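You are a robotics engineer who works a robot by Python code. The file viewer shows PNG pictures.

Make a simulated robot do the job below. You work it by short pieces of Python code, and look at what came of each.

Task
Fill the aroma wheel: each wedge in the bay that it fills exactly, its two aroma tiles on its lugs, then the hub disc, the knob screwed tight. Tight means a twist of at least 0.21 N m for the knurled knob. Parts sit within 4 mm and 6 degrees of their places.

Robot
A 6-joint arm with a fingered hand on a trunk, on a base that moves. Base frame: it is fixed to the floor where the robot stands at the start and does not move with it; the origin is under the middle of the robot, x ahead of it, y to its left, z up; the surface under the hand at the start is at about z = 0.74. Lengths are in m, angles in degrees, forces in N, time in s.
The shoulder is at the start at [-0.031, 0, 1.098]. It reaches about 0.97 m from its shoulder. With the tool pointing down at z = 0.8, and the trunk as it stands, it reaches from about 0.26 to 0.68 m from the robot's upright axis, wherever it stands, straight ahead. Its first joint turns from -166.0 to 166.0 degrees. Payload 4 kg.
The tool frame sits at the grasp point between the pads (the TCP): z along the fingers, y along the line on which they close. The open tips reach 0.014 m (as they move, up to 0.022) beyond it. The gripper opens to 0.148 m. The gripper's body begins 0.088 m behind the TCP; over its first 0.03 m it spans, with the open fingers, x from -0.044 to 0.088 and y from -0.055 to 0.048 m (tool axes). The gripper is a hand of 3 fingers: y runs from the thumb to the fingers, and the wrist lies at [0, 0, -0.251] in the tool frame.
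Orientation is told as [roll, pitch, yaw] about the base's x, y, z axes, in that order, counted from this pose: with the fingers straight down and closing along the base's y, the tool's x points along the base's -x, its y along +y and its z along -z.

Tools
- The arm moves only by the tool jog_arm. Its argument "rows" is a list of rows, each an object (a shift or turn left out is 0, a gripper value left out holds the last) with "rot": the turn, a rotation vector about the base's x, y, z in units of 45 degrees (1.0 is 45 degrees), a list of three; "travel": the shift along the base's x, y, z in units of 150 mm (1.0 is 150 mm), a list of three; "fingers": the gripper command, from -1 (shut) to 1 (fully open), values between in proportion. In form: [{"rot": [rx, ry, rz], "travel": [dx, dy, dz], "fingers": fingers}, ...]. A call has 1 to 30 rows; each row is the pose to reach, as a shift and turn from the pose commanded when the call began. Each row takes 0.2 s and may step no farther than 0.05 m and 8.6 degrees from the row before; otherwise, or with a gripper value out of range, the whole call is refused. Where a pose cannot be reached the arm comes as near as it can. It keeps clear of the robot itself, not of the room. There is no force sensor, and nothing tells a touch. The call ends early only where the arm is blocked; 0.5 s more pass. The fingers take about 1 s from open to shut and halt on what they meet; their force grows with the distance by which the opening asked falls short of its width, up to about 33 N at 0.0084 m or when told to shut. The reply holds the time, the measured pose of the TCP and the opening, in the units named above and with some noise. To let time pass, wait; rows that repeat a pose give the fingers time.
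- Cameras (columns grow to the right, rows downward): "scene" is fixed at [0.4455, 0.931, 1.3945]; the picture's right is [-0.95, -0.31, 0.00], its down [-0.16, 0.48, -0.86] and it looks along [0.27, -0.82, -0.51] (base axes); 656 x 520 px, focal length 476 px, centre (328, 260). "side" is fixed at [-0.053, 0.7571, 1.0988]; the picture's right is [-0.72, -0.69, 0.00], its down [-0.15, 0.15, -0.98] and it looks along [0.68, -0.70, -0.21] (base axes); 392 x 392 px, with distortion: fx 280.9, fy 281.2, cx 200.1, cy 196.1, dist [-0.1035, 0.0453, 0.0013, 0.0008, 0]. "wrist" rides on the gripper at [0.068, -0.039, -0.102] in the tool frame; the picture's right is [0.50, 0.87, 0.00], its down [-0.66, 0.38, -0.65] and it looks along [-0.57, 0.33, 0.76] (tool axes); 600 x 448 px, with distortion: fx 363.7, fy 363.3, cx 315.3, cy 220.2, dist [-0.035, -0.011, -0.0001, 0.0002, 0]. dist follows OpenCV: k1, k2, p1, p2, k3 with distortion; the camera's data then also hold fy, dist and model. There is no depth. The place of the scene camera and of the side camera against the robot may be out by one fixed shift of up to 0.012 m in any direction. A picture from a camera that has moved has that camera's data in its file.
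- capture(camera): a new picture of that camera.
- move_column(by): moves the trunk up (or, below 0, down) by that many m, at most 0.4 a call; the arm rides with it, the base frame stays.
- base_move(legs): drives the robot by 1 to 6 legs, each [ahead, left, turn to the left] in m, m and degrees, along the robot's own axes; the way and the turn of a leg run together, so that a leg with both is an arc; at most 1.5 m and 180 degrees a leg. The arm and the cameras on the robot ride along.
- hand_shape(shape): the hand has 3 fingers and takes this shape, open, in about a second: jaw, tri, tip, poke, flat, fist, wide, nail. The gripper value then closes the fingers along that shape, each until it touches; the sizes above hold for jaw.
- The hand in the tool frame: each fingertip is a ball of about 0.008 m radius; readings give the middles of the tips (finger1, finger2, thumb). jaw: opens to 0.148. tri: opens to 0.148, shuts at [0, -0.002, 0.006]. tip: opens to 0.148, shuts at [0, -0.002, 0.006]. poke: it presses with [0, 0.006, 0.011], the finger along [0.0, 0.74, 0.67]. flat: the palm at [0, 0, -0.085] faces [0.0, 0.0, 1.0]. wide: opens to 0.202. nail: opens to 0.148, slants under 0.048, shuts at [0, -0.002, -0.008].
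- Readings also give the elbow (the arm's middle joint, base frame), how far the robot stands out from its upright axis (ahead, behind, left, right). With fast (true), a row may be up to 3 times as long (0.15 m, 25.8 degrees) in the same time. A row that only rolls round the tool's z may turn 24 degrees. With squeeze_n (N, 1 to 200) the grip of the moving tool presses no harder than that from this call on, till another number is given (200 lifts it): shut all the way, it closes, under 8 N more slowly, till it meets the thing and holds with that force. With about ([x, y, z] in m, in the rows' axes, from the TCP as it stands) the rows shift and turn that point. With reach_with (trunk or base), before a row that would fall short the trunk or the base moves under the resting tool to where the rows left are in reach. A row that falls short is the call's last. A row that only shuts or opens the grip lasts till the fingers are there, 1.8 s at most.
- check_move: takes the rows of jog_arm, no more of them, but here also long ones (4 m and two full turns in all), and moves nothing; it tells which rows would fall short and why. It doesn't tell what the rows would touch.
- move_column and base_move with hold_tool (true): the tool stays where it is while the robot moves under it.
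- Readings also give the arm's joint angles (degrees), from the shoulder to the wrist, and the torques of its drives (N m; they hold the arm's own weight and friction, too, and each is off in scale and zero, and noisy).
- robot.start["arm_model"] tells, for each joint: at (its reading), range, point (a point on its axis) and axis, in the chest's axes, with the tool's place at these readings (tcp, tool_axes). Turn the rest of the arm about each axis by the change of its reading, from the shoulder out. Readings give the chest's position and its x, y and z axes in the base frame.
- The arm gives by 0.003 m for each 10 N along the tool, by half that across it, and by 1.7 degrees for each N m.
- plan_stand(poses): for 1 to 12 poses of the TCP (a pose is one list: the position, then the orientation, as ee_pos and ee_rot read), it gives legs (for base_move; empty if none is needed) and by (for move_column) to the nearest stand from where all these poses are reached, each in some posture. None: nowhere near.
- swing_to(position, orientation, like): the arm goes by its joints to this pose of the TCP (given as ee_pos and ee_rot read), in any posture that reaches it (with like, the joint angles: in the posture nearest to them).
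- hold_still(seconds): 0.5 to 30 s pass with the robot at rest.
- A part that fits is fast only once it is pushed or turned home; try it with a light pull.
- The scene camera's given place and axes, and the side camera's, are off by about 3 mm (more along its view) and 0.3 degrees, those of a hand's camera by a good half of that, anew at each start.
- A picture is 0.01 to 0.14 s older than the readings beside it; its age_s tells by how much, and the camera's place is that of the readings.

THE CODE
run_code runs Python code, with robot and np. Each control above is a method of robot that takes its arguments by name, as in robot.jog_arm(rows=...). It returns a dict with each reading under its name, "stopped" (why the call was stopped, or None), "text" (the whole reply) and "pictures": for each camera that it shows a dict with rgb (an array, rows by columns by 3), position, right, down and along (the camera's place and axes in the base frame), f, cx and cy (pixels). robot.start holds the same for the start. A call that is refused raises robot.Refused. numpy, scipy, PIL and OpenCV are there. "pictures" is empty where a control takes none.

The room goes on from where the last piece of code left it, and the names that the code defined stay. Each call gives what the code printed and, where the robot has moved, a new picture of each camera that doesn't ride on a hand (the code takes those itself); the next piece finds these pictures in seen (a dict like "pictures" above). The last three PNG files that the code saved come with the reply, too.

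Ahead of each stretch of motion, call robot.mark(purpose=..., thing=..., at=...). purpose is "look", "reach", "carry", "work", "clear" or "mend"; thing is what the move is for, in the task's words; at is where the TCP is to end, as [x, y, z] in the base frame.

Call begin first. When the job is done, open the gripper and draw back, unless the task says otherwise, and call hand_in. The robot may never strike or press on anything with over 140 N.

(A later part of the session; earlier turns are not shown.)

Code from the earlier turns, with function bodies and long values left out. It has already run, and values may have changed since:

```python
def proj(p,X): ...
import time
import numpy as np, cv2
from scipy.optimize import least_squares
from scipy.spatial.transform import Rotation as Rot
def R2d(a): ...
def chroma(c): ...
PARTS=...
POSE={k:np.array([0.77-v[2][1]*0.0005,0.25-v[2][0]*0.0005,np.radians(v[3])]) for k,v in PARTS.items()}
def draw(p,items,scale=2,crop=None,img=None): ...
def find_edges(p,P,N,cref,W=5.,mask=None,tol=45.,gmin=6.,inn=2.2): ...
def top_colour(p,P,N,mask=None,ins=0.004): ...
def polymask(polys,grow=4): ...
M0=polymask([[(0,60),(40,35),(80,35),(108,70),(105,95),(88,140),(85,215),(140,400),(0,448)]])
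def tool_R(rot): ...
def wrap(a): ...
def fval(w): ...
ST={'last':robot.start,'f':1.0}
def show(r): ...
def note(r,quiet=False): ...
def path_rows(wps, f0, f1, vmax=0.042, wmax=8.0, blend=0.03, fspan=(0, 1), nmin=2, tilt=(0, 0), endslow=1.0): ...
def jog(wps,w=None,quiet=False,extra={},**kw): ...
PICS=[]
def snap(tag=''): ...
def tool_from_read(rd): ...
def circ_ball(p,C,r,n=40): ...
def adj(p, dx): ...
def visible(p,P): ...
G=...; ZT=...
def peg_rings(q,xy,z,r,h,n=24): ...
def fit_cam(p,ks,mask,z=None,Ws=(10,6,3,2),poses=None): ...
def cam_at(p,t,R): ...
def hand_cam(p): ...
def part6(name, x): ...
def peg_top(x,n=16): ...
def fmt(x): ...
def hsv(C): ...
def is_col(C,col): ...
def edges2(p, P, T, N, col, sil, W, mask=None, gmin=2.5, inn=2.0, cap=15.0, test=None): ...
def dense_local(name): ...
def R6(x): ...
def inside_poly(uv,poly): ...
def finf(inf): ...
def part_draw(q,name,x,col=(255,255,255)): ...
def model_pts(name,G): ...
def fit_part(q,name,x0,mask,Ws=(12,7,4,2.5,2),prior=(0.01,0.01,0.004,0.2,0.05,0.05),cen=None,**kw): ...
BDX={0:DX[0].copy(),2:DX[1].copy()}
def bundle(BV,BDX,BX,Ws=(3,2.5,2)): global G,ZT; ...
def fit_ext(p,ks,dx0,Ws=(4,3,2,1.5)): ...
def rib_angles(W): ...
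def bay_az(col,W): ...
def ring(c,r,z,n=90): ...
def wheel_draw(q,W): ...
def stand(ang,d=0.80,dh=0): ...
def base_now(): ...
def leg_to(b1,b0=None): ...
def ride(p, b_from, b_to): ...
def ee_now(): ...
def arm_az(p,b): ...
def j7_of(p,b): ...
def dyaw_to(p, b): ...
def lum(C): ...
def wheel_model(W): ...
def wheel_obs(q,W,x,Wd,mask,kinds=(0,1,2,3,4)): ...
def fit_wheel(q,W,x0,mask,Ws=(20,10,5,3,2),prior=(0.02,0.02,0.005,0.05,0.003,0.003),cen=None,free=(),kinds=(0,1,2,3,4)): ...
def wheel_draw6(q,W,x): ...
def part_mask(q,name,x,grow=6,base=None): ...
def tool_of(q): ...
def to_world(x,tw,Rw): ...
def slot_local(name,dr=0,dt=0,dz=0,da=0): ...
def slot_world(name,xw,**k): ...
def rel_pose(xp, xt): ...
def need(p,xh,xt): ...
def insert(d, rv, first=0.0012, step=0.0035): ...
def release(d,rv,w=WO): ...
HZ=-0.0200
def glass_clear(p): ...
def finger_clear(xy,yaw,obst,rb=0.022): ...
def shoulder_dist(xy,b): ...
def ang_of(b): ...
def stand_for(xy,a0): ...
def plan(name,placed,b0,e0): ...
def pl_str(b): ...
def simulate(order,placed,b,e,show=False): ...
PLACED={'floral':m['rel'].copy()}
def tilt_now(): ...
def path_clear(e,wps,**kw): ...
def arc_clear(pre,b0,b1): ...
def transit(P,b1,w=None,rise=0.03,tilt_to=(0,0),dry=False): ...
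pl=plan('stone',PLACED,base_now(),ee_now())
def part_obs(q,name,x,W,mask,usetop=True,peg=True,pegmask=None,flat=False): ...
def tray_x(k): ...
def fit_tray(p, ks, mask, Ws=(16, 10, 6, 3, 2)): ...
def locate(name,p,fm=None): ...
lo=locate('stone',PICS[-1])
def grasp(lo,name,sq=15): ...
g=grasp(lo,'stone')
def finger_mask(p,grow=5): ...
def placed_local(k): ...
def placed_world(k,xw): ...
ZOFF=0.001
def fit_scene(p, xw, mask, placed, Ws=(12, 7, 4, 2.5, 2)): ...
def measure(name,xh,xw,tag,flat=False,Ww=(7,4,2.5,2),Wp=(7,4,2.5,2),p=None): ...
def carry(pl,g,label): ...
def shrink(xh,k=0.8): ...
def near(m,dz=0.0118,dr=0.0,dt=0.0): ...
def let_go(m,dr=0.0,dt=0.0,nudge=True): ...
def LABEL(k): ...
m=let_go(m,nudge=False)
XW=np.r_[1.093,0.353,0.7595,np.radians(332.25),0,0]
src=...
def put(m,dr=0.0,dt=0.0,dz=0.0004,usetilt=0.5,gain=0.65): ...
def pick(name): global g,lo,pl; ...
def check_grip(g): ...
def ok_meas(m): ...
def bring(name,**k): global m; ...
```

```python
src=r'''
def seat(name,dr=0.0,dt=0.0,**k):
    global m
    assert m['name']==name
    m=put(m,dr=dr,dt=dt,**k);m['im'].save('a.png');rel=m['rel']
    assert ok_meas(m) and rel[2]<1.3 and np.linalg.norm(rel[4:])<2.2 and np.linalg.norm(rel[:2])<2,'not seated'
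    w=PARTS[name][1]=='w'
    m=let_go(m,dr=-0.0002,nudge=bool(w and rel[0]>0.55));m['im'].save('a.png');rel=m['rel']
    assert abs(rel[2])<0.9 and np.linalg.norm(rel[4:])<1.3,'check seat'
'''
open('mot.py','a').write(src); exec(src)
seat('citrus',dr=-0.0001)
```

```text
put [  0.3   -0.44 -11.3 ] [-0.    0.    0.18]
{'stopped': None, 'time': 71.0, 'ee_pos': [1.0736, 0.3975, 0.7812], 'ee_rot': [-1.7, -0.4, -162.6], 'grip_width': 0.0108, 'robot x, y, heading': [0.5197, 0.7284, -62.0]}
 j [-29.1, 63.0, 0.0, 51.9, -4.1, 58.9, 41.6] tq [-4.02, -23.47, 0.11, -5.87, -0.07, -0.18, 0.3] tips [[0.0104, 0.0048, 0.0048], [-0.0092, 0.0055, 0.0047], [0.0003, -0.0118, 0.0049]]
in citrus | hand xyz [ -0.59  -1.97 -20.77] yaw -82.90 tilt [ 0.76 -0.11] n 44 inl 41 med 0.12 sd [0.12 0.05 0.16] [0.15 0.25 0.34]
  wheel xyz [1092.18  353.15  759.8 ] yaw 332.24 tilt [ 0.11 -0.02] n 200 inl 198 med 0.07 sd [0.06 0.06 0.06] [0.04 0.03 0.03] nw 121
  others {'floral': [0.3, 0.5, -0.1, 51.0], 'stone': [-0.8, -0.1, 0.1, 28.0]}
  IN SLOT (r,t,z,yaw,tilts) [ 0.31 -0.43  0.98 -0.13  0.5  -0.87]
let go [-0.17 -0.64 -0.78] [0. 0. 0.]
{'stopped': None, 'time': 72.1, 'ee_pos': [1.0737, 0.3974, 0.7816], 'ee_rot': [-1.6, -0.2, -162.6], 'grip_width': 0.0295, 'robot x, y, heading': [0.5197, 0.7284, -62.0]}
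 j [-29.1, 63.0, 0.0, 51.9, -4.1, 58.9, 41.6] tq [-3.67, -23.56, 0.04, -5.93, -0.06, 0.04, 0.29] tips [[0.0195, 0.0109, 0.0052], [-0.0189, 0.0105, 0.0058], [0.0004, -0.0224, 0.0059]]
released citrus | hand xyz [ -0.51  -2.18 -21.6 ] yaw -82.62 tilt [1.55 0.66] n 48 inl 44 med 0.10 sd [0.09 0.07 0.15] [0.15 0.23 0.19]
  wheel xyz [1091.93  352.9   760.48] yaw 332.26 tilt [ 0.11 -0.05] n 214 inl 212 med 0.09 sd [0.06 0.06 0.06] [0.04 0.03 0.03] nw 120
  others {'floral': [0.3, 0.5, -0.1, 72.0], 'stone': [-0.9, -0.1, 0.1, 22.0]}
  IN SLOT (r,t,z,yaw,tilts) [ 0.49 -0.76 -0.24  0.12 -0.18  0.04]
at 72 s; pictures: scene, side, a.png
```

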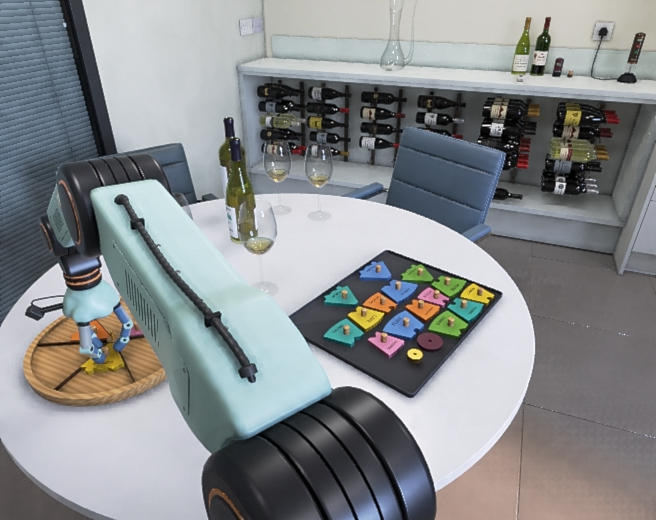

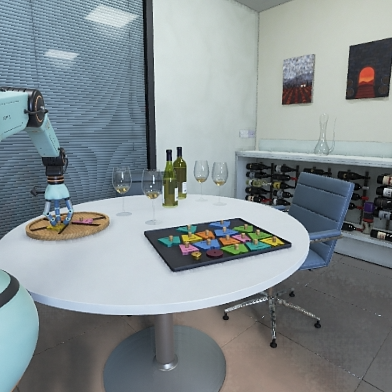

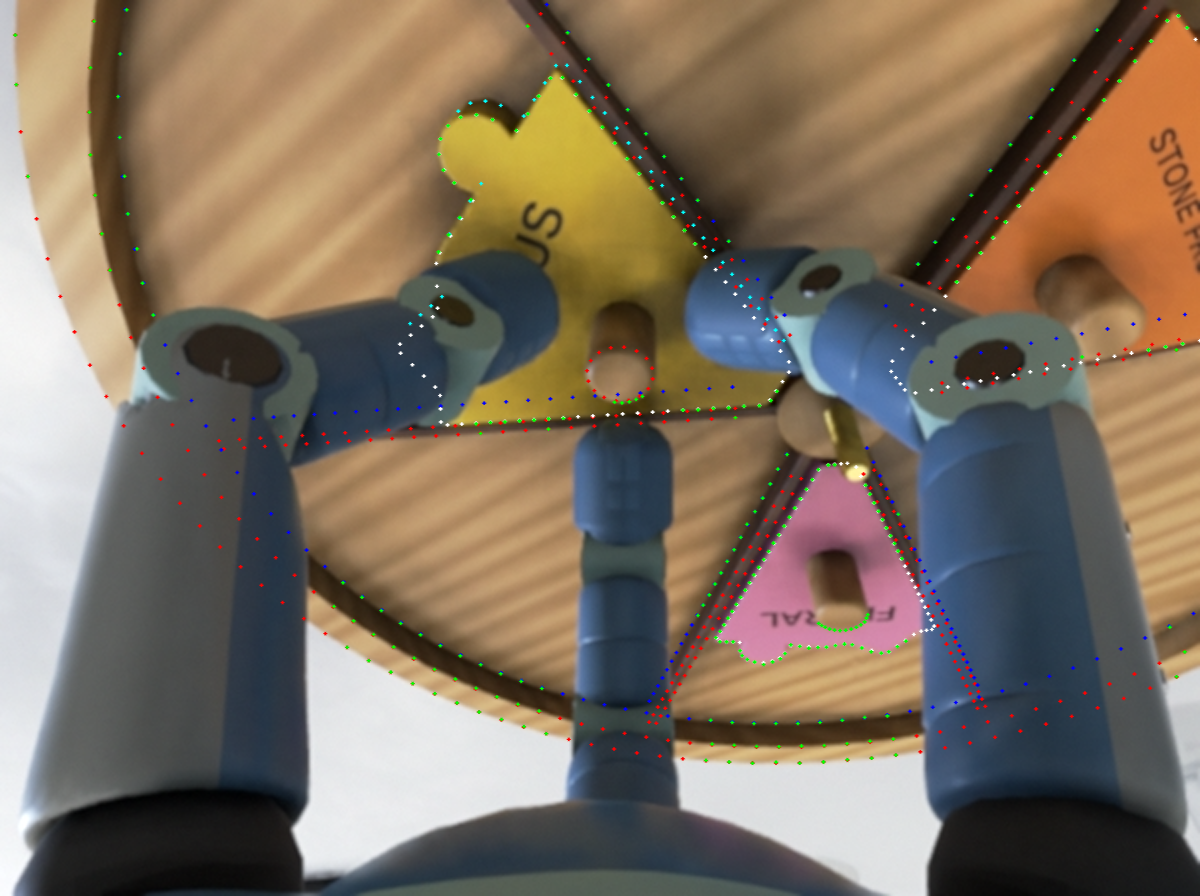

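```python
print([(i,p['tag']) for i,p in enumerate(PICS)])
from scipy.sparse import lil_matrix
def bundle2(views,keys,Ws=(3,2)):
    # views: {picture index: (mask, parts lying untouched on the tray)}
    global G,ZT
    ids=list(views)
    for i in ids:
        p=PICS[i];p.setdefault('_f',p['rgb'].astype(np.float32))
        if i not in BDX: BDX[i]=fit_tray(p,views[i][1],views[i][0])[0]
    for Wd in Ws:
        obs={}
        for i in ids:
            q=adj(PICS[i],BDX[i])
            for k in views[i][1]:
                if visible(q,model_pts(k,G)[0]@R6(tray_x(k)).T+tray_x(k)[:3]).sum()<20: continue
                o=part_obs(q,k,tray_x(k),Wd,views[i][0],pegmask=views[i][0],flat=True)
                if len(o[0])>=5: obs[i,k]=o
        nm=sorted({k for i,k in obs});a=len(keys);b=a+3*len(nm)
        x0=np.r_[[G[c] for c in keys],np.concatenate([POSE[k] for k in nm]),np.concatenate([BDX[i] for i in ids])]
        def unpack(x):
            g=dict(G);g.update(zip(keys,x));return g,dict(zip(nm,x[a:b].reshape(-1,3))),dict(zip(ids,x[b:].reshape(-1,6)))
        def res(x):
            g,po,dx=unpack(x);R=[];qs={i:adj(PICS[i],dx[i]) for i in ids};LL={}
            for k in nm:
                L=model_pts(k,g)[0];L[:,:2]=L[:,:2]@R2d(po[k][2]).T+po[k][:2];L[:,2]+=ZT;LL[k]=L
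            for (i,k),(I,E,m,con,w) in obs.items(): R.append((((proj(qs[i],LL[k][I])-E)*m).sum(1)+g['eb']*con)*w)
            for i in ids: R.append(dx[i]/np.array([1.5e-3]*3+[0.003]*3)*0.3)
            R.append([(g['pw']-0.05)/1e-5])
            return np.concatenate(R)
        s=least_squares(res,x0,loss='cauchy',f_scale=0.3,x_scale=np.r_[[0.3 if c=='eb' else 1e-3 for c in keys],[1e-3,1e-3,0.02]*len(nm),([1e-3]*3+[0.003]*3)*len(ids)],max_nfev=10)
        G,po,dx=unpack(s.x);POSE.update(po);BDX.update(dx);print(np.median(abs(s.fun)),len(s.fun))
    J=s.jac;sd=np.sqrt(np.diag(np.linalg.pinv(J.T@J)))*0.2
    print({k:(round(float(G[k])*1000,2),round(float(e)*1000,2)) for k,e in zip(keys,sd)})
def tray_views():
    V={};gone=[]
    for i,p in enumerate(PICS):
        tg=p['tag'].split()
        if i in (1,4,6): continue
        if tg[0]=='grasp' and tg[1] not in gone: gone.append(tg[1])
        if i==0 or tg[0] in('grasp','pre') or (tg[0]=='hover' and tg[1] in PARTS and tg[1] not in gone):
            mk=M0 if i==0 else finger_mask(p,7)
            if tg[0] in('grasp','pre'):
                h=np.zeros_like(mk);cv2.ellipse(h,(305,130),(135,125),0,0,360,255,-1);mk=cv2.bitwise_or(mk,h) if tg[0]=='pre' else mk
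            V[i]=(mk,[k for k in PARTS if k not in gone and not(i==0 and k=='lemon')])
    return V
Gold=dict(G);V=tray_views();print(list(V));t0=time.time()
G['R0']=0.0;G['c0']=0.0146
bundle2(V,['s','R1','c0','rl','el','wv','hv','c2','st','sm','R2','rn','en','wn','hn','ch','pw','pt','eb']);print(time.time()-t0)
```

```text
[(0, 'start'), (1, 'hover floral'), (2, 'hover floral 2'), (3, 'grasp floral'), (4, 'grasp floral 2'), (5, 'grasp floral 3'), (6, 'lift floral'), (7, 'pre floral'), (8, 'hover wheel floral'), (9, 'near floral'), (10, 'in floral'), (11, 'released floral'), (12, 'hover stone'), (13, 'grasp stone'), (14, 'hover stone'), (15, 'near stone'), (16, 'in stone'), (17, 'released stone'), (18, 'hover citrus'), (19, 'grasp citrus'), (20, 'hover citrus'), (21, 'near citrus'), (22, 'in citrus'), (23, 'released citrus')]
[0, 2, 3, 5, 7, 12, 13, 18, 19]
0.06214191759462374 2499
0.05725742039415403 2490
{'s': (2.22, 0.03), 'R1': (87.93, 0.11), 'c0': (14.64, 0.08), 'rl': (6.6, 0.03), 'el': (3.2, 0.05), 'wv': (9.83, 0.05), 'hv': (8.88, 0.05), 'c2': (-0.02, 0.25), 'st': (2.1, 0.07), 'sm': (0.31, 0.08), 'R2': (148.85, 0.29), 'rn': (7.55, 0.09), 'en': (2.18, 0.13), 'wn': (10.32, 0.09), 'hn': (9.25, 0.09), 'ch': (-0.04, 0.02), 'pw': (49.89, 0.09), 'pt': (113.22, 0.28), 'eb': (456.77, 17.98)}
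40.670695781707764
at 72 s; pictures: none, as the robot has not moved
```

```python
TSH=0.00065
src=r'''
def seat(name,dr=0.0,dt=0.0,**k):
    global m
    assert m['name']==name
    m=put(m,dr=dr,dt=dt,**k);m['im'].save('a.png');rel=m['rel']
    assert ok_meas(m) and rel[2]<1.3 and np.linalg.norm(rel[4:])<2.2 and np.linalg.norm(rel[:2])<2,'not seated'
    w=PARTS[name][1]=='w'
    m=let_go(m,dr=-0.0004,nudge=bool(w and (rel[0]>0.25 or abs(rel[1])>0.55)));m['im'].save('a.png');rel=m['rel']
    assert abs(rel[2])<0.9 and np.linalg.norm(rel[4:])<1.3,'check seat'
'''
open('mot.py','a').write(src); exec(src)
PLACED['floral'][[0,1,3]]=[0.3,0.5,-0.2];PLACED['stone'][[0,1,3]]=[-0.85,-0.15,0.05]
pick('herbal');bring('herbal',dr=-0.0003)
```

```text
herbal   T 137 W 112 yaw -141->-65 j7 -0->-60 turns 3 102 fingers 10.9 glass 91
transit d [-0.373 -0.283  0.048] turn 3 j7 -1 bow 0.06 glass 0.060 arc [0.081 0.767]
base [0.3141, 0.5778, -42.7] for [  0.314   0.575 -43.   ] [] None
{'stopped': None, 'time': 78.2, 'ee_pos': [0.6879, 0.0537, 0.8299], 'ee_rot': [0.0, -0.1, -140.6], 'grip_width': 0.0294, 'robot x, y, heading': [0.3141, 0.5778, -42.7]}
 j [11.3, 56.1, 0.0, 55.6, 1.9, 59.6, -4.3] tq [-0.49, -23.47, 0.45, -5.67, -0.15, -0.02, 0.3] tips [[0.0195, 0.0109, 0.0052], [-0.0189, 0.0105, 0.0058], [0.0004, -0.0224, 0.0059]]
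camera off [ 0.6 -2.1 -0.7 -0.6  0.7  1.9] med 0.08 n 403
found herbal xyz [685.39  53.48 751.39] yaw -21.57 tilt [ 0.02 -0.01] n 69 inl 69 med 0.11 sd [0.04 0.07 0.15] [0.09 0.06 0.06] | off [0.  0.1 0. ] | move [ -1.6   0.8 -59.5]
{'stopped': None, 'time': 80.6, 'ee_pos': [0.6857, 0.0551, 0.7715], 'ee_rot': [0.0, -0.1, -140.6], 'grip_width': 0.0104, 'robot x, y, heading': [0.314, 0.5777, -42.7]}
 j [11.2, 61.5, 0.0, 54.9, 2.0, 54.9, -4.3] tq [-1.0, -23.45, 0.45, -5.97, -0.08, 0.0, 0.3] tips [[0.0115, 0.0056, 0.0051], [-0.0106, 0.0056, 0.0051], [-0.0003, -0.0117, 0.005]]
held xyz [ -0.86  -1.1  -19.65] yaw 120.26 tilt [-0.25  0.04] n 48 inl 46 med 0.09 sd [0.08 0.09 0.17] [0.08 0.16 0.19]
transit d [0.266 0.417 0.064] turn 101 j7 -63 bow 0.09 glass 0.061 arc [0.194 0.77 ]
base [0.6001, 0.7684, -68.3] for [  0.595   0.766 -68.5  ] [] None
{'stopped': None, 'time': 87.8, 'ee_pos': [1.1296, 0.3993, 0.8332], 'ee_rot': [0.0, 0.1, -65.6], 'grip_width': 0.0109, 'robot x, y, heading': [0.6001, 0.7684, -68.3]}
 j [-32.1, 56.8, 0.0, 56.2, -5.4, 59.6, -58.2] tq [-3.52, -23.31, 0.3, -6.06, -0.18, -0.01, 0.31] tips [[0.0117, 0.0054, 0.0049], [-0.0096, 0.0059, 0.0043], [-0.0003, -0.0117, 0.005]]
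hover herbal | hand xyz [ -1.12  -0.81 -19.45] yaw 121.18 tilt [-0.42  0.01] n 74 inl 56 med 0.21 sd [0.07 0.06 0.15] [0.08 0.17 0.17]
  wheel xyz [1093.87  353.24  758.63] yaw 332.25 tilt [0.25 0.16] n 306 inl 306 med 0.10 sd [0.04 0.06 0.08] [0.02 0.04 0.04] nw 162
  others {'floral': [0.5, 0.4, -0.2, 89.0], 'stone': [-1.0, -0.1, -0.0, 19.0], 'citrus': [0.7, -0.7, 0.1, 36.0]}
  IN SLOT (r,t,z,yaw,tilts) [ 9.47  0.25 53.31  0.96 -0.05  0.35]
near [ -5.6  -8.1 -41.5] [ 0.28 -0.08 -0.96]
{'stopped': None, 'time': 88.7, 'ee_pos': [1.1213, 0.3914, 0.792], 'ee_rot': [0.0, 0.2, -66.3], 'grip_width': 0.0109, 'robot x, y, heading': [0.6, 0.7683, -68.3]}
 j [-31.0, 60.8, 0.0, 55.0, -5.3, 56.8, -58.3] tq [-3.2, -23.63, 0.71, -5.46, -0.13, -0.06, 0.26] tips [[0.0117, 0.0054, 0.0049], [-0.0096, 0.0059, 0.0043], [-0.0003, -0.0117, 0.005]]
near herbal | hand xyz [ -1.1   -0.85 -19.56] yaw 121.30 tilt [-0.25  0.06] n 73 inl 70 med 0.09 sd [0.06 0.05 0.13] [0.07 0.18 0.18]
  wheel xyz [1092.38  352.8   761.15] yaw 332.37 tilt [0.14 0.13] n 283 inl 281 med 0.08 sd [0.04 0.04 0.06] [0.02 0.02 0.03] nw 160
  others {'floral': [0.5, 0.5, -0.2, 58.0], 'stone': [-0.9, -0.1, 0.0, 23.0], 'citrus': [0.7, -0.8, 0.0, 42.0]}
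  IN SLOT (r,t,z,yaw,tilts) [-0.    0.41 12.08  0.22  0.14  0.14]
at 89 s; pictures: scene, side, a.png, b.png
```

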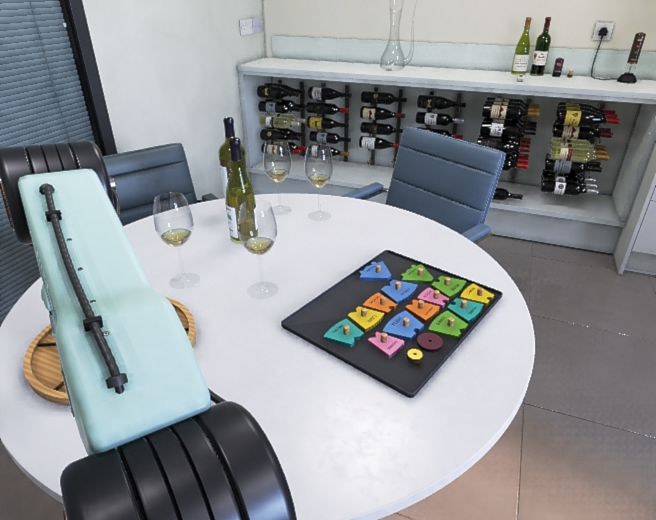

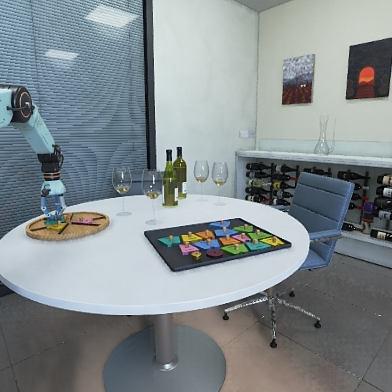

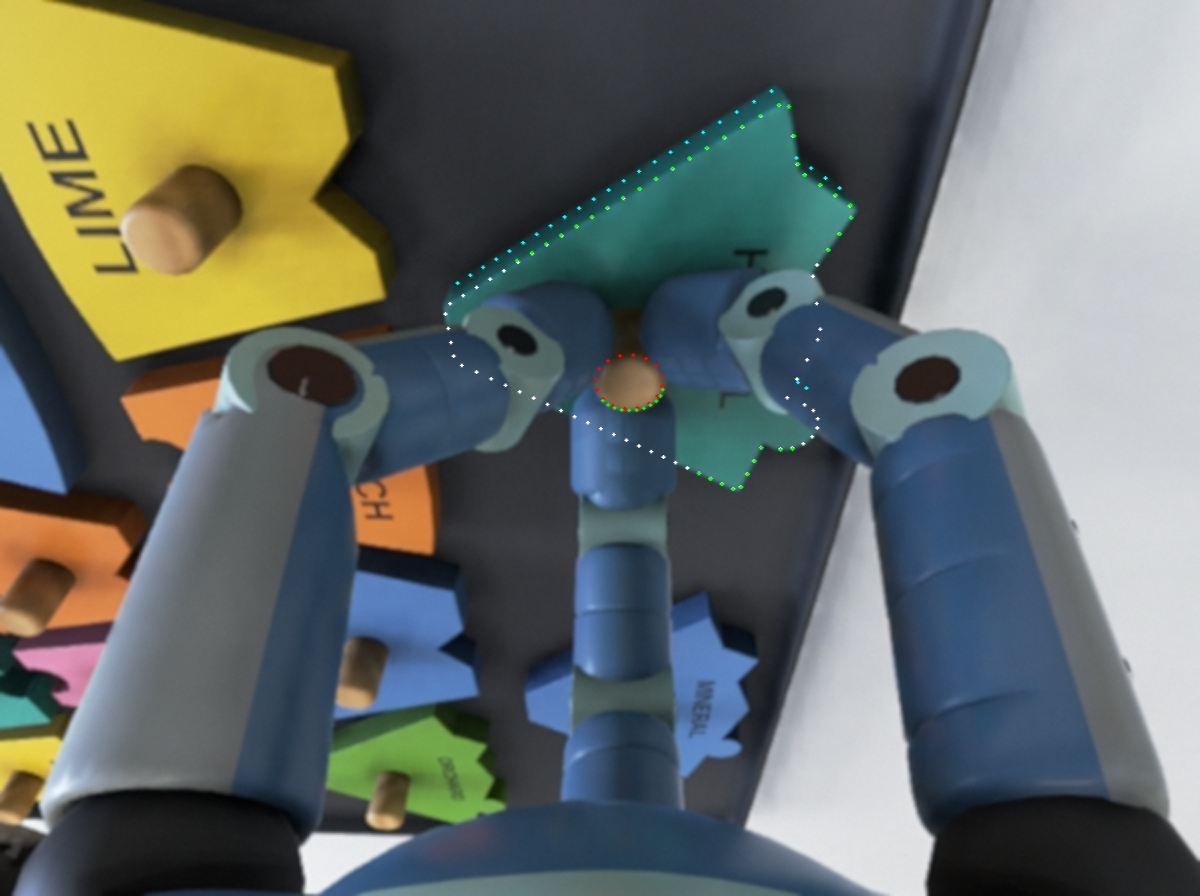

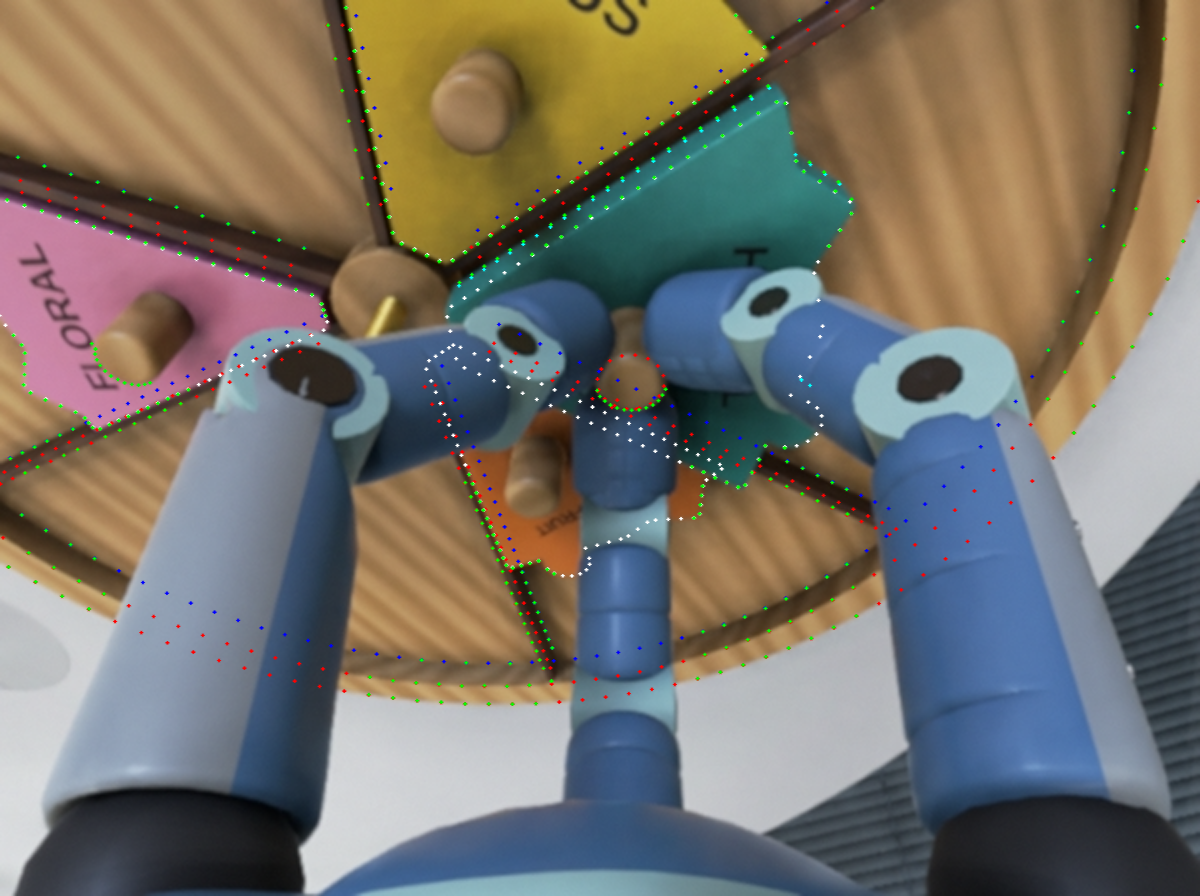

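```python
def learn(m,k=0.5):
    for n,v in m['iw']['now'].items():
        if v[3]>=30: PLACED[n][[0,1,3]]+=k*(v[:3]-PLACED[n][[0,1,3]])
learn(m)
seat('herbal',dr=-0.0003);m['im'].save('c.png');learn(m)
pick('orchard');bring('orchard',dr=-0.0003)
```

```text
put [  0.09  -0.3  -11.68] [ 0.   -0.   -0.16]
{'stopped': None, 'time': 90.1, 'ee_pos': [1.1226, 0.3906, 0.7802], 'ee_rot': [0.0, 0.1, -66.3], 'grip_width': 0.0113, 'robot x, y, heading': [0.6, 0.7683, -68.3]}
 j [-30.8, 62.2, 0.0, 54.3, -5.4, 56.2, -58.3] tq [-3.4, -24.09, 0.1, -5.91, -0.2, -0.25, 0.29] tips [[0.0107, 0.0067, 0.0051], [-0.0084, 0.0062, 0.0049], [-0.0003, -0.0117, 0.005]]
in herbal | hand xyz [ -1.23  -0.55 -19.39] yaw 121.19 tilt [-0.71  0.63] n 48 inl 46 med 0.10 sd [0.08 0.07 0.16] [0.08 0.17 0.18]
  wheel xyz [1092.18  351.64  758.91] yaw 332.21 tilt [0.1  0.11] n 257 inl 255 med 0.08 sd [0.04 0.05 0.06] [0.02 0.02 0.03] nw 157
  others {'floral': [0.4, 0.4, -0.2, 44.0], 'stone': [-0.9, -0.1, -0.0, 33.0], 'citrus': [0.7, -0.9, -0.0, 23.0]}
  IN SLOT (r,t,z,yaw,tilts) [-0.37 -0.3   0.5   0.1   0.77  0.27]
let go [-0.26  0.15 -0.3 ] [ 0.  0. -0.]
{'stopped': None, 'time': 91.3, 'ee_pos': [1.1226, 0.3905, 0.7801], 'ee_rot': [0.0, 0.1, -66.3], 'grip_width': 0.0283, 'robot x, y, heading': [0.6, 0.7683, -68.3]}
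 j [-30.8, 62.2, 0.0, 54.3, -5.4, 56.2, -58.4] tq [-3.6, -23.51, 0.19, -5.9, -0.13, 0.02, 0.33] tips [[0.0192, 0.0112, 0.006], [-0.0192, 0.0106, 0.0065], [-0.0002, -0.0219, 0.0065]]
released herbal | hand xyz [ -1.32  -0.48 -19.73] yaw 121.06 tilt [-0.14  0.04] n 51 inl 49 med 0.09 sd [0.08 0.07 0.15] [0.07 0.13 0.17]
  wheel xyz [1092.22  351.66  759.33] yaw 332.21 tilt [0.09 0.12] n 249 inl 247 med 0.09 sd [0.04 0.05 0.06] [0.02 0.02 0.03] nw 155
  others {'floral': [0.4, 0.5, -0.2, 35.0], 'stone': [-0.9, -0.1, 0.0, 39.0], 'citrus': [0.7, -0.9, 0.0, 20.0]}
  IN SLOT (r,t,z,yaw,tilts) [-0.42 -0.37 -0.34 -0.   -0.05  0.08]
orchard  T 147 W 117 yaw -21->178 j7 -127->56 turns 10 131 fingers 12.1 glass 159
transit d [-0.607 -0.261  0.05 ] turn 10 j7 -126 bow 0.00 glass 0.093 arc [0.266 0.769]
base [0.2304, 0.4671, -32.3] for [  0.231   0.469 -33.   ] [] None
{'stopped': None, 'time': 100.1, 'ee_pos': [0.5374, -0.0969, 0.832], 'ee_rot': [0.2, -0.1, -21.1], 'grip_width': 0.0284, 'robot x, y, heading': [0.2304, 0.4671, -32.3]}
 j [28.2, 56.5, 0.0, 56.5, 5.2, 59.4, -131.9] tq [0.18, -23.15, 0.36, -5.79, -0.14, -0.1, 0.35] tips [[0.0192, 0.0112, 0.006], [-0.0192, 0.0106, 0.0065], [-0.0002, -0.0219, 0.0065]]
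camera off [-1.   0.1 -0.5 -0.1 -1.5  0.6] med 0.06 n 300
found orchard xyz [ 531.46 -100.48  751.08] yaw -21.66 tilt [-0.01 -0.02] n 69 inl 65 med 0.11 sd [0.07 0.04 0.17] [0.08 0.06 0.06] | off [ 0.1  0.  -0.3] | move [ -4.8  -3.1 -60.8]
{'stopped': None, 'time': 102.5, 'ee_pos': [0.5329, -0.1014, 0.7714], 'ee_rot': [0.3, -0.1, -21.1], 'grip_width': 0.0095, 'robot x, y, heading': [0.2303, 0.467, -32.3]}
 j [28.3, 62.6, 0.0, 54.4, 5.4, 55.4, -132.4] tq [-0.3, -23.47, 0.26, -5.9, -0.12, 0.0, 0.32] tips [[0.0109, 0.0063, 0.0059], [-0.0116, 0.0073, 0.0045], [0.0, -0.0115, 0.0052]]
held xyz [  1.02  -0.41 -18.99] yaw 0.85 tilt [ 0.54 -0.54] n 50 inl 50 med 0.13 sd [0.12 0.09 0.19] [0.09 0.17 0.17]
transit d [0.337 0.504 0.064] turn -131 j7 52 bow 0.00 glass 0.091 arc [0.158 0.769]
base [0.5262, 0.7356, -62.9] for [  0.527   0.736 -63.   ] [] None
{'stopped': None, 'time': 110.7, 'ee_pos': [1.0474, 0.3611, 0.8353], 'ee_rot': [0.0, 0.2, 177.6], 'grip_width': 0.0091, 'robot x, y, heading': [0.5262, 0.7356, -62.9]}
 j [-25.6, 55.4, 0.0, 57.8, -4.1, 58.7, 57.3] tq [-3.19, -23.29, 0.33, -6.25, -0.09, 0.04, 0.31] tips [[0.0083, 0.0056, 0.0066], [-0.0116, 0.0073, 0.0045], [-0.0001, -0.0102, 0.0044]]
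hover orchard | hand xyz [  1.71   0.57 -19.98] yaw 0.97 tilt [ 0.16 -2.45] n 52 inl 40 med 0.23 sd [0.14 0.1  0.29] [0.12 0.24 0.23]
  wheel xyz [1094.5   351.21  760.07] yaw 332.01 tilt [ 0.13 -0.05] n 220 inl 219 med 0.08 sd [0.07 0.09 0.1 ] [0.06 0.04 0.06] nw 127
  others {'floral': [0.4, 0.4, -0.1, 49.0], 'citrus': [0.8, -0.8, 0.1, 44.0]}
  IN SLOT (r,t,z,yaw,tilts) [-0.63 -5.8  54.21  0.96  0.25 -2.28]
near [ -1.2  -5.8 -42.4] [ 0.13 -1.8  -0.96]
{'stopped': None, 'time': 111.8, 'ee_pos': [1.044, 0.3546, 0.7909], 'ee_rot': [-0.3, 2.2, 176.8], 'grip_width': 0.0091, 'robot x, y, heading': [0.5259, 0.7355, -62.8]}
 j [-24.4, 58.8, 0.0, 58.3, -2.6, 53.3, 56.4] tq [-3.09, -22.82, 0.41, -6.27, -0.04, -0.13, 0.28] tips [[0.0083, 0.0056, 0.0066], [-0.0116, 0.0073, 0.0045], [-0.0001, -0.0102, 0.0044]]
near orchard | hand xyz [  2.91   1.   -22.16] yaw 1.49 tilt [ 1.27 -3.33] n 72 inl 50 med 0.36 sd [0.1  0.09 0.25] [0.09 0.28 0.25]
  wheel xyz [1093.11  354.36  760.21] yaw 332.12 tilt [ 0.12 -0.17] n 205 inl 203 med 0.09 sd [0.06 0.08 0.1 ] [0.05 0.03 0.05] nw 103
  others {'floral': [0.6, 0.5, -0.2, 42.0], 'stone': [-0.9, 0.0, -0.0, 6.0], 'citrus': [0.7, -0.9, 0.0, 48.0], 'herbal': [-0.2, -0.1, -0.1, 6.0]}
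  IN SLOT (r,t,z,yaw,tilts) [ 1.58  0.63  8.93  0.44  0.93 -1.38]
at 112 s; pictures: scene, side, c.png, a.png, b.png
```

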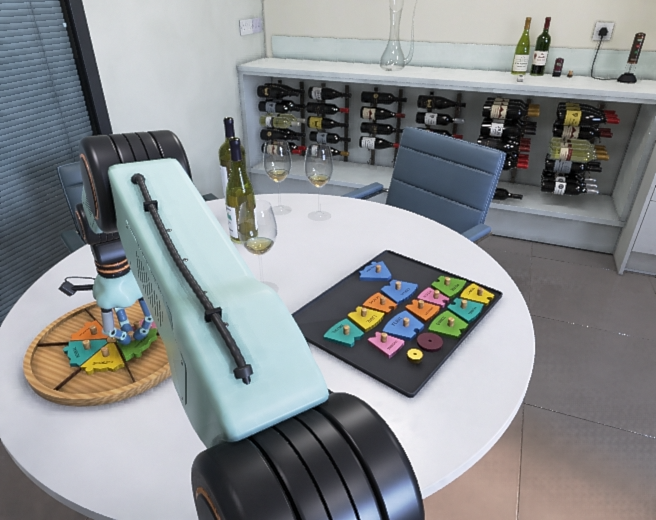

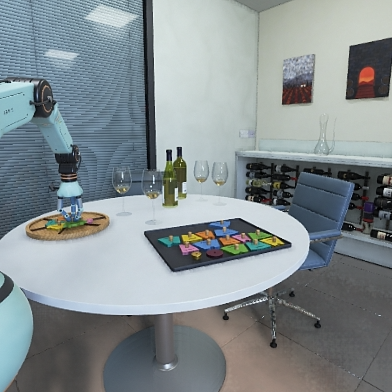

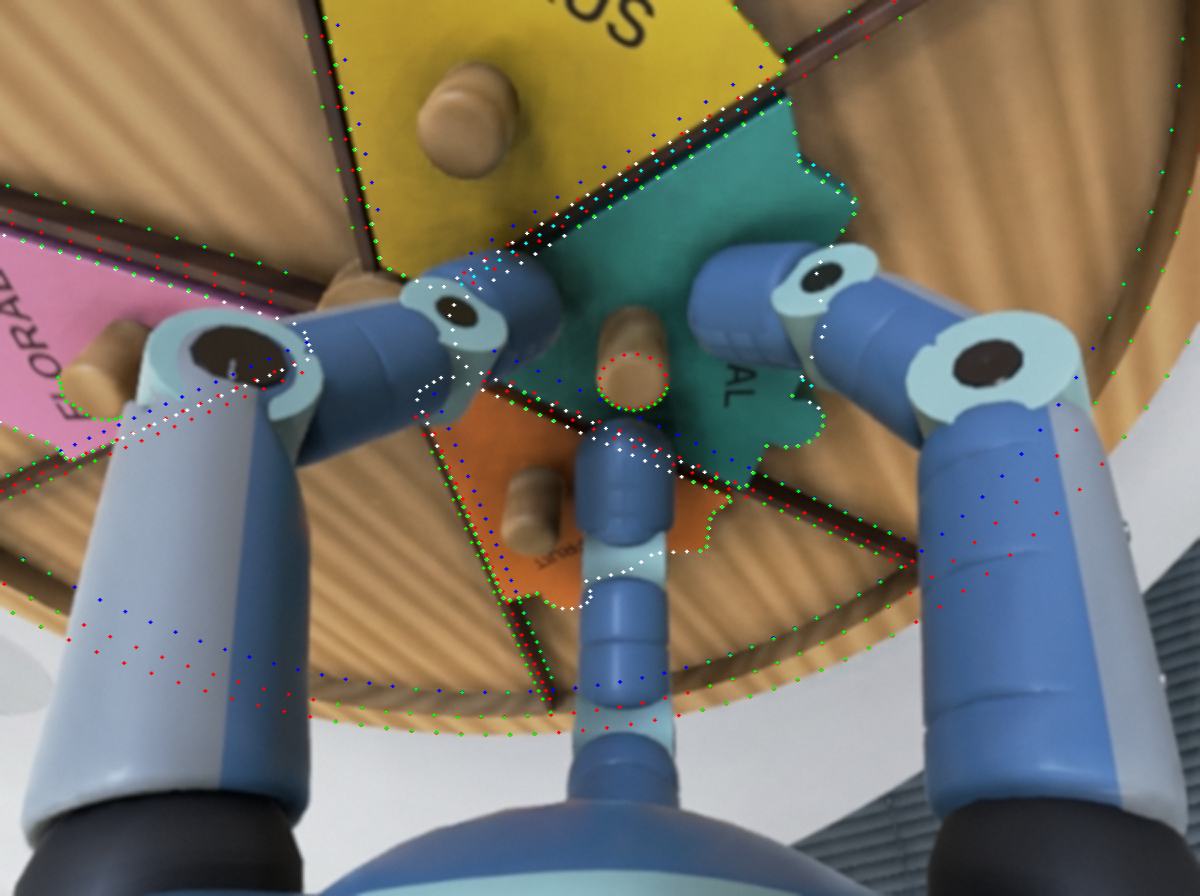

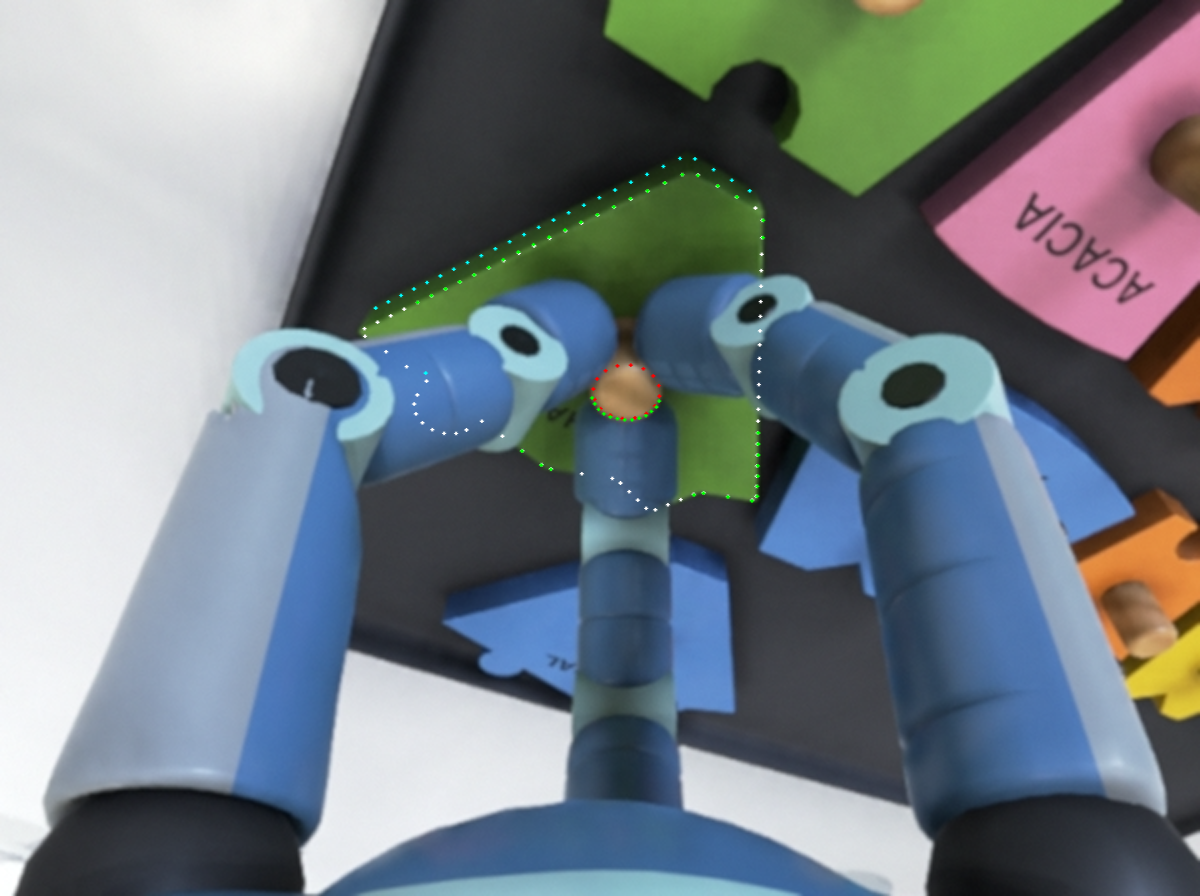

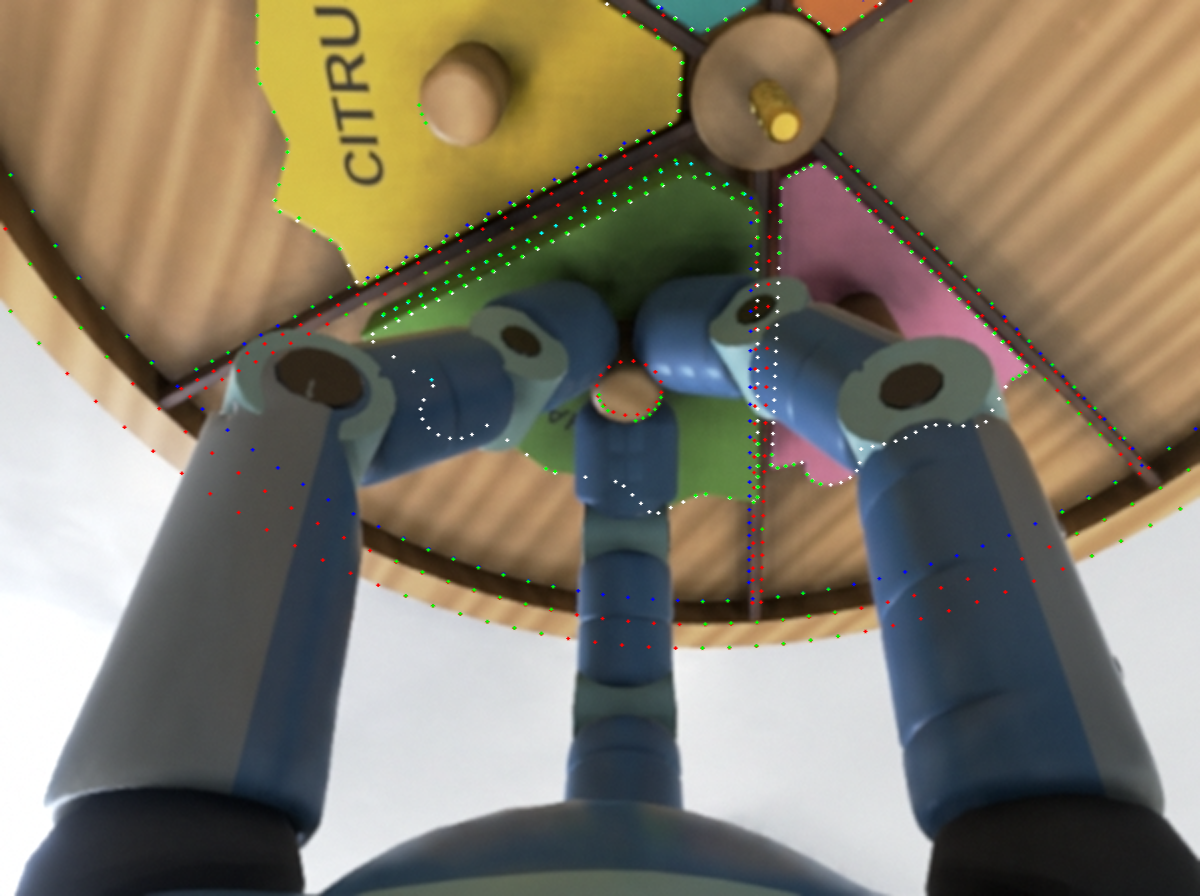

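```python
src=r'''
def best_hand(q,name,xh,fm,Wp,flat,zref=None):
    C=[];cen=np.array(xh,float)
    if zref is not None: cen[2]=zref
    for fl,Ws in ((True,Wp),(True,(3,2.5,2)))+(() if flat else ((False,Wp),(False,(3,2.5,2)))):
        try: C.append(fit_part(q,name,cen,fm,Ws=Ws,flat=fl,prior=(0.004,0.004,0.0012,0.1,0.04,0.04),cen=cen)+(fl,))
        except Exception as e: pass
    if not flat:
        for x,i,fl in list(C):
            if fl:
                try: C.append(fit_part(q,name,x,fm,Ws=(2.5,2),flat=False,prior=(0.004,0.004,0.0012,0.1,0.04,0.04),cen=cen)+(False,))
                except Exception as e: pass
    sc=lambda c:np.exp(-0.5*(c[1]['r']/0.3)**2).sum()-0.35*c[1]['n']
    C.sort(key=sc,reverse=True)
    return C[0][0],C[0][1],C
def measure(name,xh,xw,tag,flat=False,Ww=(7,4,2.5,2),Wp=(7,4,2.5,2),p=None,verbose=False):
    p=snap(tag) if p is None else p;fm=finger_mask(p);q=hand_cam(p)
    xh,ih,C=best_hand(q,name,xh,fm,Wp,flat);mk=part_mask(q,name,xh,4,fm)
    if verbose:
        for x,i,fl in C: print('    ',fl,fmt(x),finf(i))
    xw,iw=fit_scene(p,xw,mk,[k for k in PLACED if k!=name],Ws=Ww)
    sl=slot_world(name,xw,dz=ZOFF);d,rv,xp=need(p,xh,sl);rel=rel_pose(xp,sl)
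    print(tag,'| hand',fmt(xh),finf(ih));print('  wheel',fmt(xw),finf(iw),'nw',iw['nw']);print('  others',{k:[round(float(a),1) for a in v] for k,v in iw['now'].items()});print('  IN SLOT (r,t,z,yaw,tilts)',np.round(rel,2))
    im=draw(p,iw['it']+[(iw['E'],(0,255,0))]+part_draw(q,name,xh)+[(ih['E'],(0,255,0))],2)
    return dict(p=p,xh=xh,xw=xw,rel=rel,ih=ih,iw=iw,im=im,name=name)
def zoom(m,fn='z.png'):
    q=hand_cam(m['p']);draw(q,part_draw(q,m['name'],m['xh'])+[(m['ih']['E'],(0,255,0))],4,(140,10,470,290)).save(fn)
'''
open('mot.py','a').write(src); exec(src)
mh=measure('orchard',g['xh'],XW,'hover',p=PICS[-2],verbose=True,Ww=(14,8,4,2.5,2))
m=measure('orchard',mh['xh'],m['xw'],'near',p=PICS[-1],verbose=True);zoom(m)
```

```text
False xyz [  2.23   0.28 -20.07] yaw 1.57 tilt [ 0.94 -1.37] n 47 inl 41 med 0.19 sd [0.13 0.1  0.21] [0.16 0.28 0.28]
     False xyz [  2.23   0.28 -20.07] yaw 1.57 tilt [ 0.94 -1.37] n 47 inl 41 med 0.19 sd [0.13 0.1  0.21] [0.16 0.28 0.28]
     True xyz [  1.94   0.08 -19.68] yaw 1.70 tilt [ 0.83 -1.5 ] n 29 inl 26 med 0.09 sd [0.21 0.16 0.31] [0.15 0.21 0.21]
     True xyz [  1.94   0.08 -19.68] yaw 1.70 tilt [ 0.83 -1.5 ] n 29 inl 26 med 0.09 sd [0.21 0.16 0.31] [0.15 0.21 0.21]
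     False xyz [  1.6    0.54 -19.79] yaw 0.93 tilt [ 0.04 -2.37] n 54 inl 40 med 0.24 sd [0.14 0.1  0.28] [0.12 0.23 0.22]
     False xyz [  1.68   0.55 -19.93] yaw 0.99 tilt [ 0.14 -2.44] n 52 inl 40 med 0.23 sd [0.14 0.1  0.29] [0.12 0.24 0.23]
hover | hand xyz [  2.23   0.28 -20.07] yaw 1.57 tilt [ 0.94 -1.37] n 47 inl 41 med 0.19 sd [0.13 0.1  0.21] [0.16 0.28 0.28]
  wheel xyz [1094.5   351.21  760.07] yaw 332.01 tilt [ 0.13 -0.05] n 221 inl 220 med 0.08 sd [0.07 0.09 0.1 ] [0.06 0.04 0.06] nw 127
  others {'floral': [0.4, 0.4, -0.1, 50.0], 'citrus': [0.8, -0.8, 0.1, 44.0]}
  IN SLOT (r,t,z,yaw,tilts) [-0.11 -6.1  54.12  1.56  1.03 -1.21]
     True xyz [  2.18   0.14 -20.05] yaw 1.66 tilt [ 0.81 -1.3 ] n 48 inl 48 med 0.12 sd [0.11 0.1  0.2 ] [0.09 0.22 0.23]
     True xyz [  2.18   0.14 -20.05] yaw 1.66 tilt [ 0.81 -1.3 ] n 48 inl 48 med 0.12 sd [0.11 0.1  0.2 ] [0.09 0.22 0.23]
     False xyz [  2.36   0.29 -20.36] yaw 1.70 tilt [ 0.9  -1.58] n 69 inl 53 med 0.30 sd [0.1  0.09 0.2 ] [0.08 0.23 0.26]
     False xyz [  2.36   0.29 -20.36] yaw 1.70 tilt [ 0.9  -1.58] n 69 inl 53 med 0.30 sd [0.1  0.09 0.2 ] [0.08 0.23 0.26]
     False xyz [  2.36   0.31 -20.38] yaw 1.69 tilt [ 0.88 -1.63] n 70 inl 53 med 0.30 sd [0.1  0.09 0.21] [0.08 0.23 0.27]
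     False xyz [  2.9    0.99 -22.13] yaw 1.50 tilt [ 1.25 -3.32] n 72 inl 49 med 0.37 sd [0.11 0.09 0.25] [0.09 0.28 0.25]
near | hand xyz [  2.18   0.14 -20.05] yaw 1.66 tilt [ 0.81 -1.3 ] n 48 inl 48 med 0.12 sd [0.11 0.1  0.2 ] [0.09 0.22 0.23]
  wheel xyz [1093.11  354.38  760.23] yaw 332.14 tilt [ 0.12 -0.18] n 206 inl 200 med 0.09 sd [0.05 0.08 0.1 ] [0.05 0.03 0.05] nw 104
  others {'floral': [0.6, 0.5, -0.2, 42.0], 'stone': [-0.9, 0.0, -0.0, 6.0], 'citrus': [0.7, -0.9, 0.0, 48.0], 'herbal': [-0.2, -0.1, -0.1, 6.0]}
  IN SLOT (r,t,z,yaw,tilts) [ 0.91 -0.21 11.06  0.6   0.5   0.65]
at 112 s; pictures: z.png
```

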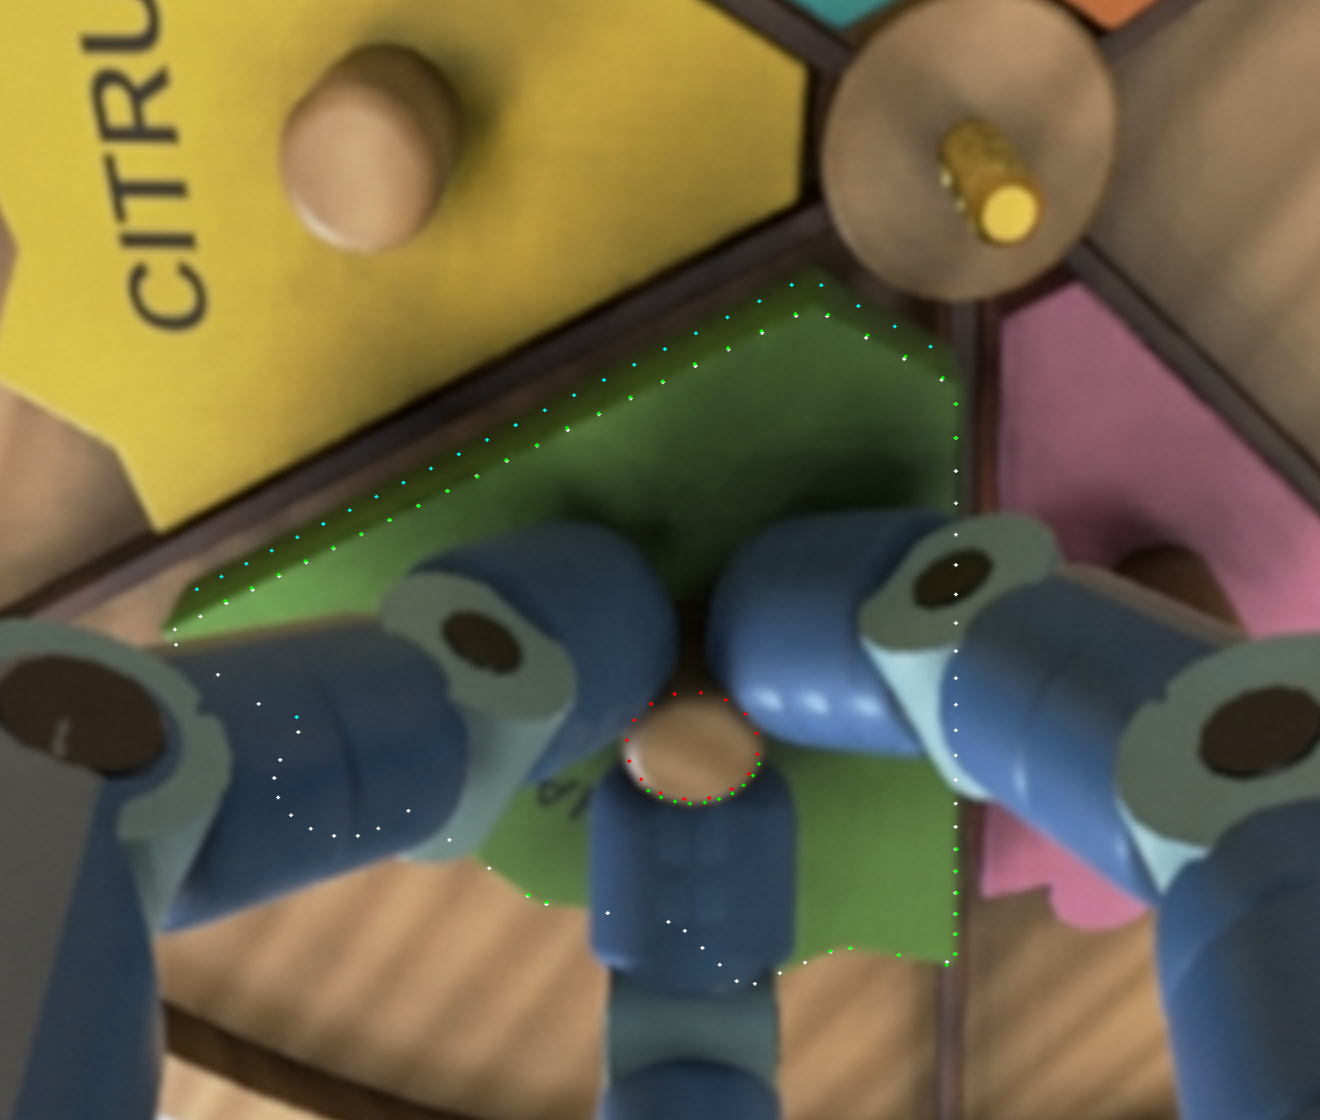

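```python
learn(m)
seat('orchard',dr=-0.0003,gain=0.8);m['im'].save('c.png');learn(m)
pick('mineral');bring('mineral',dr=-0.0003)
```

```text
put [  1.09  -0.29 -10.67] [ 0.27  0.31 -0.42]
{'stopped': None, 'time': 113.3, 'ee_pos': [1.0462, 0.3557, 0.7846], 'ee_rot': [-0.3, 2.2, 176.2], 'grip_width': 0.0092, 'robot x, y, heading': [0.5259, 0.7355, -62.8]}
 j [-24.5, 59.7, 0.0, 57.9, -2.7, 52.8, 56.9] tq [-3.52, -21.3, 0.28, -4.78, -0.02, -0.24, 0.29] tips [[0.0085, 0.0055, 0.0048], [-0.0116, 0.0073, 0.0045], [0.0005, -0.0105, 0.0052]]
in orchard | hand xyz [  1.55   0.75 -19.29] yaw 1.73 tilt [5.31 1.26] n 46 inl 45 med 0.10 sd [0.09 0.08 0.18] [0.11 0.2  0.23]
  wheel xyz [1094.96  354.07  760.27] yaw 332.20 tilt [ 0.01 -0.08] n 191 inl 189 med 0.09 sd [0.06 0.08 0.1 ] [0.04 0.03 0.05] nw 84
  others {'floral': [0.6, 0.6, -0.2, 46.0], 'stone': [-0.9, -0.0, -0.0, 7.0], 'citrus': [0.6, -0.8, 0.1, 46.0], 'herbal': [-0.3, -0.1, -0.0, 8.0]}
  IN SLOT (r,t,z,yaw,tilts) [-0.45  0.37  4.52  0.15  5.17  3.22]
Traceback (most recent call last):
  File "code42", line 3, in <module>
    seat('orchard',dr=-0.0003,gain=0.8);m['im'].save('c.png');learn(m)
    ~~~~^^^^^^^^^^^^^^^^^^^^^^^^^^^^^^^
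AssertionError: not seated
at 113 s; pictures: scene, side, a.png
```

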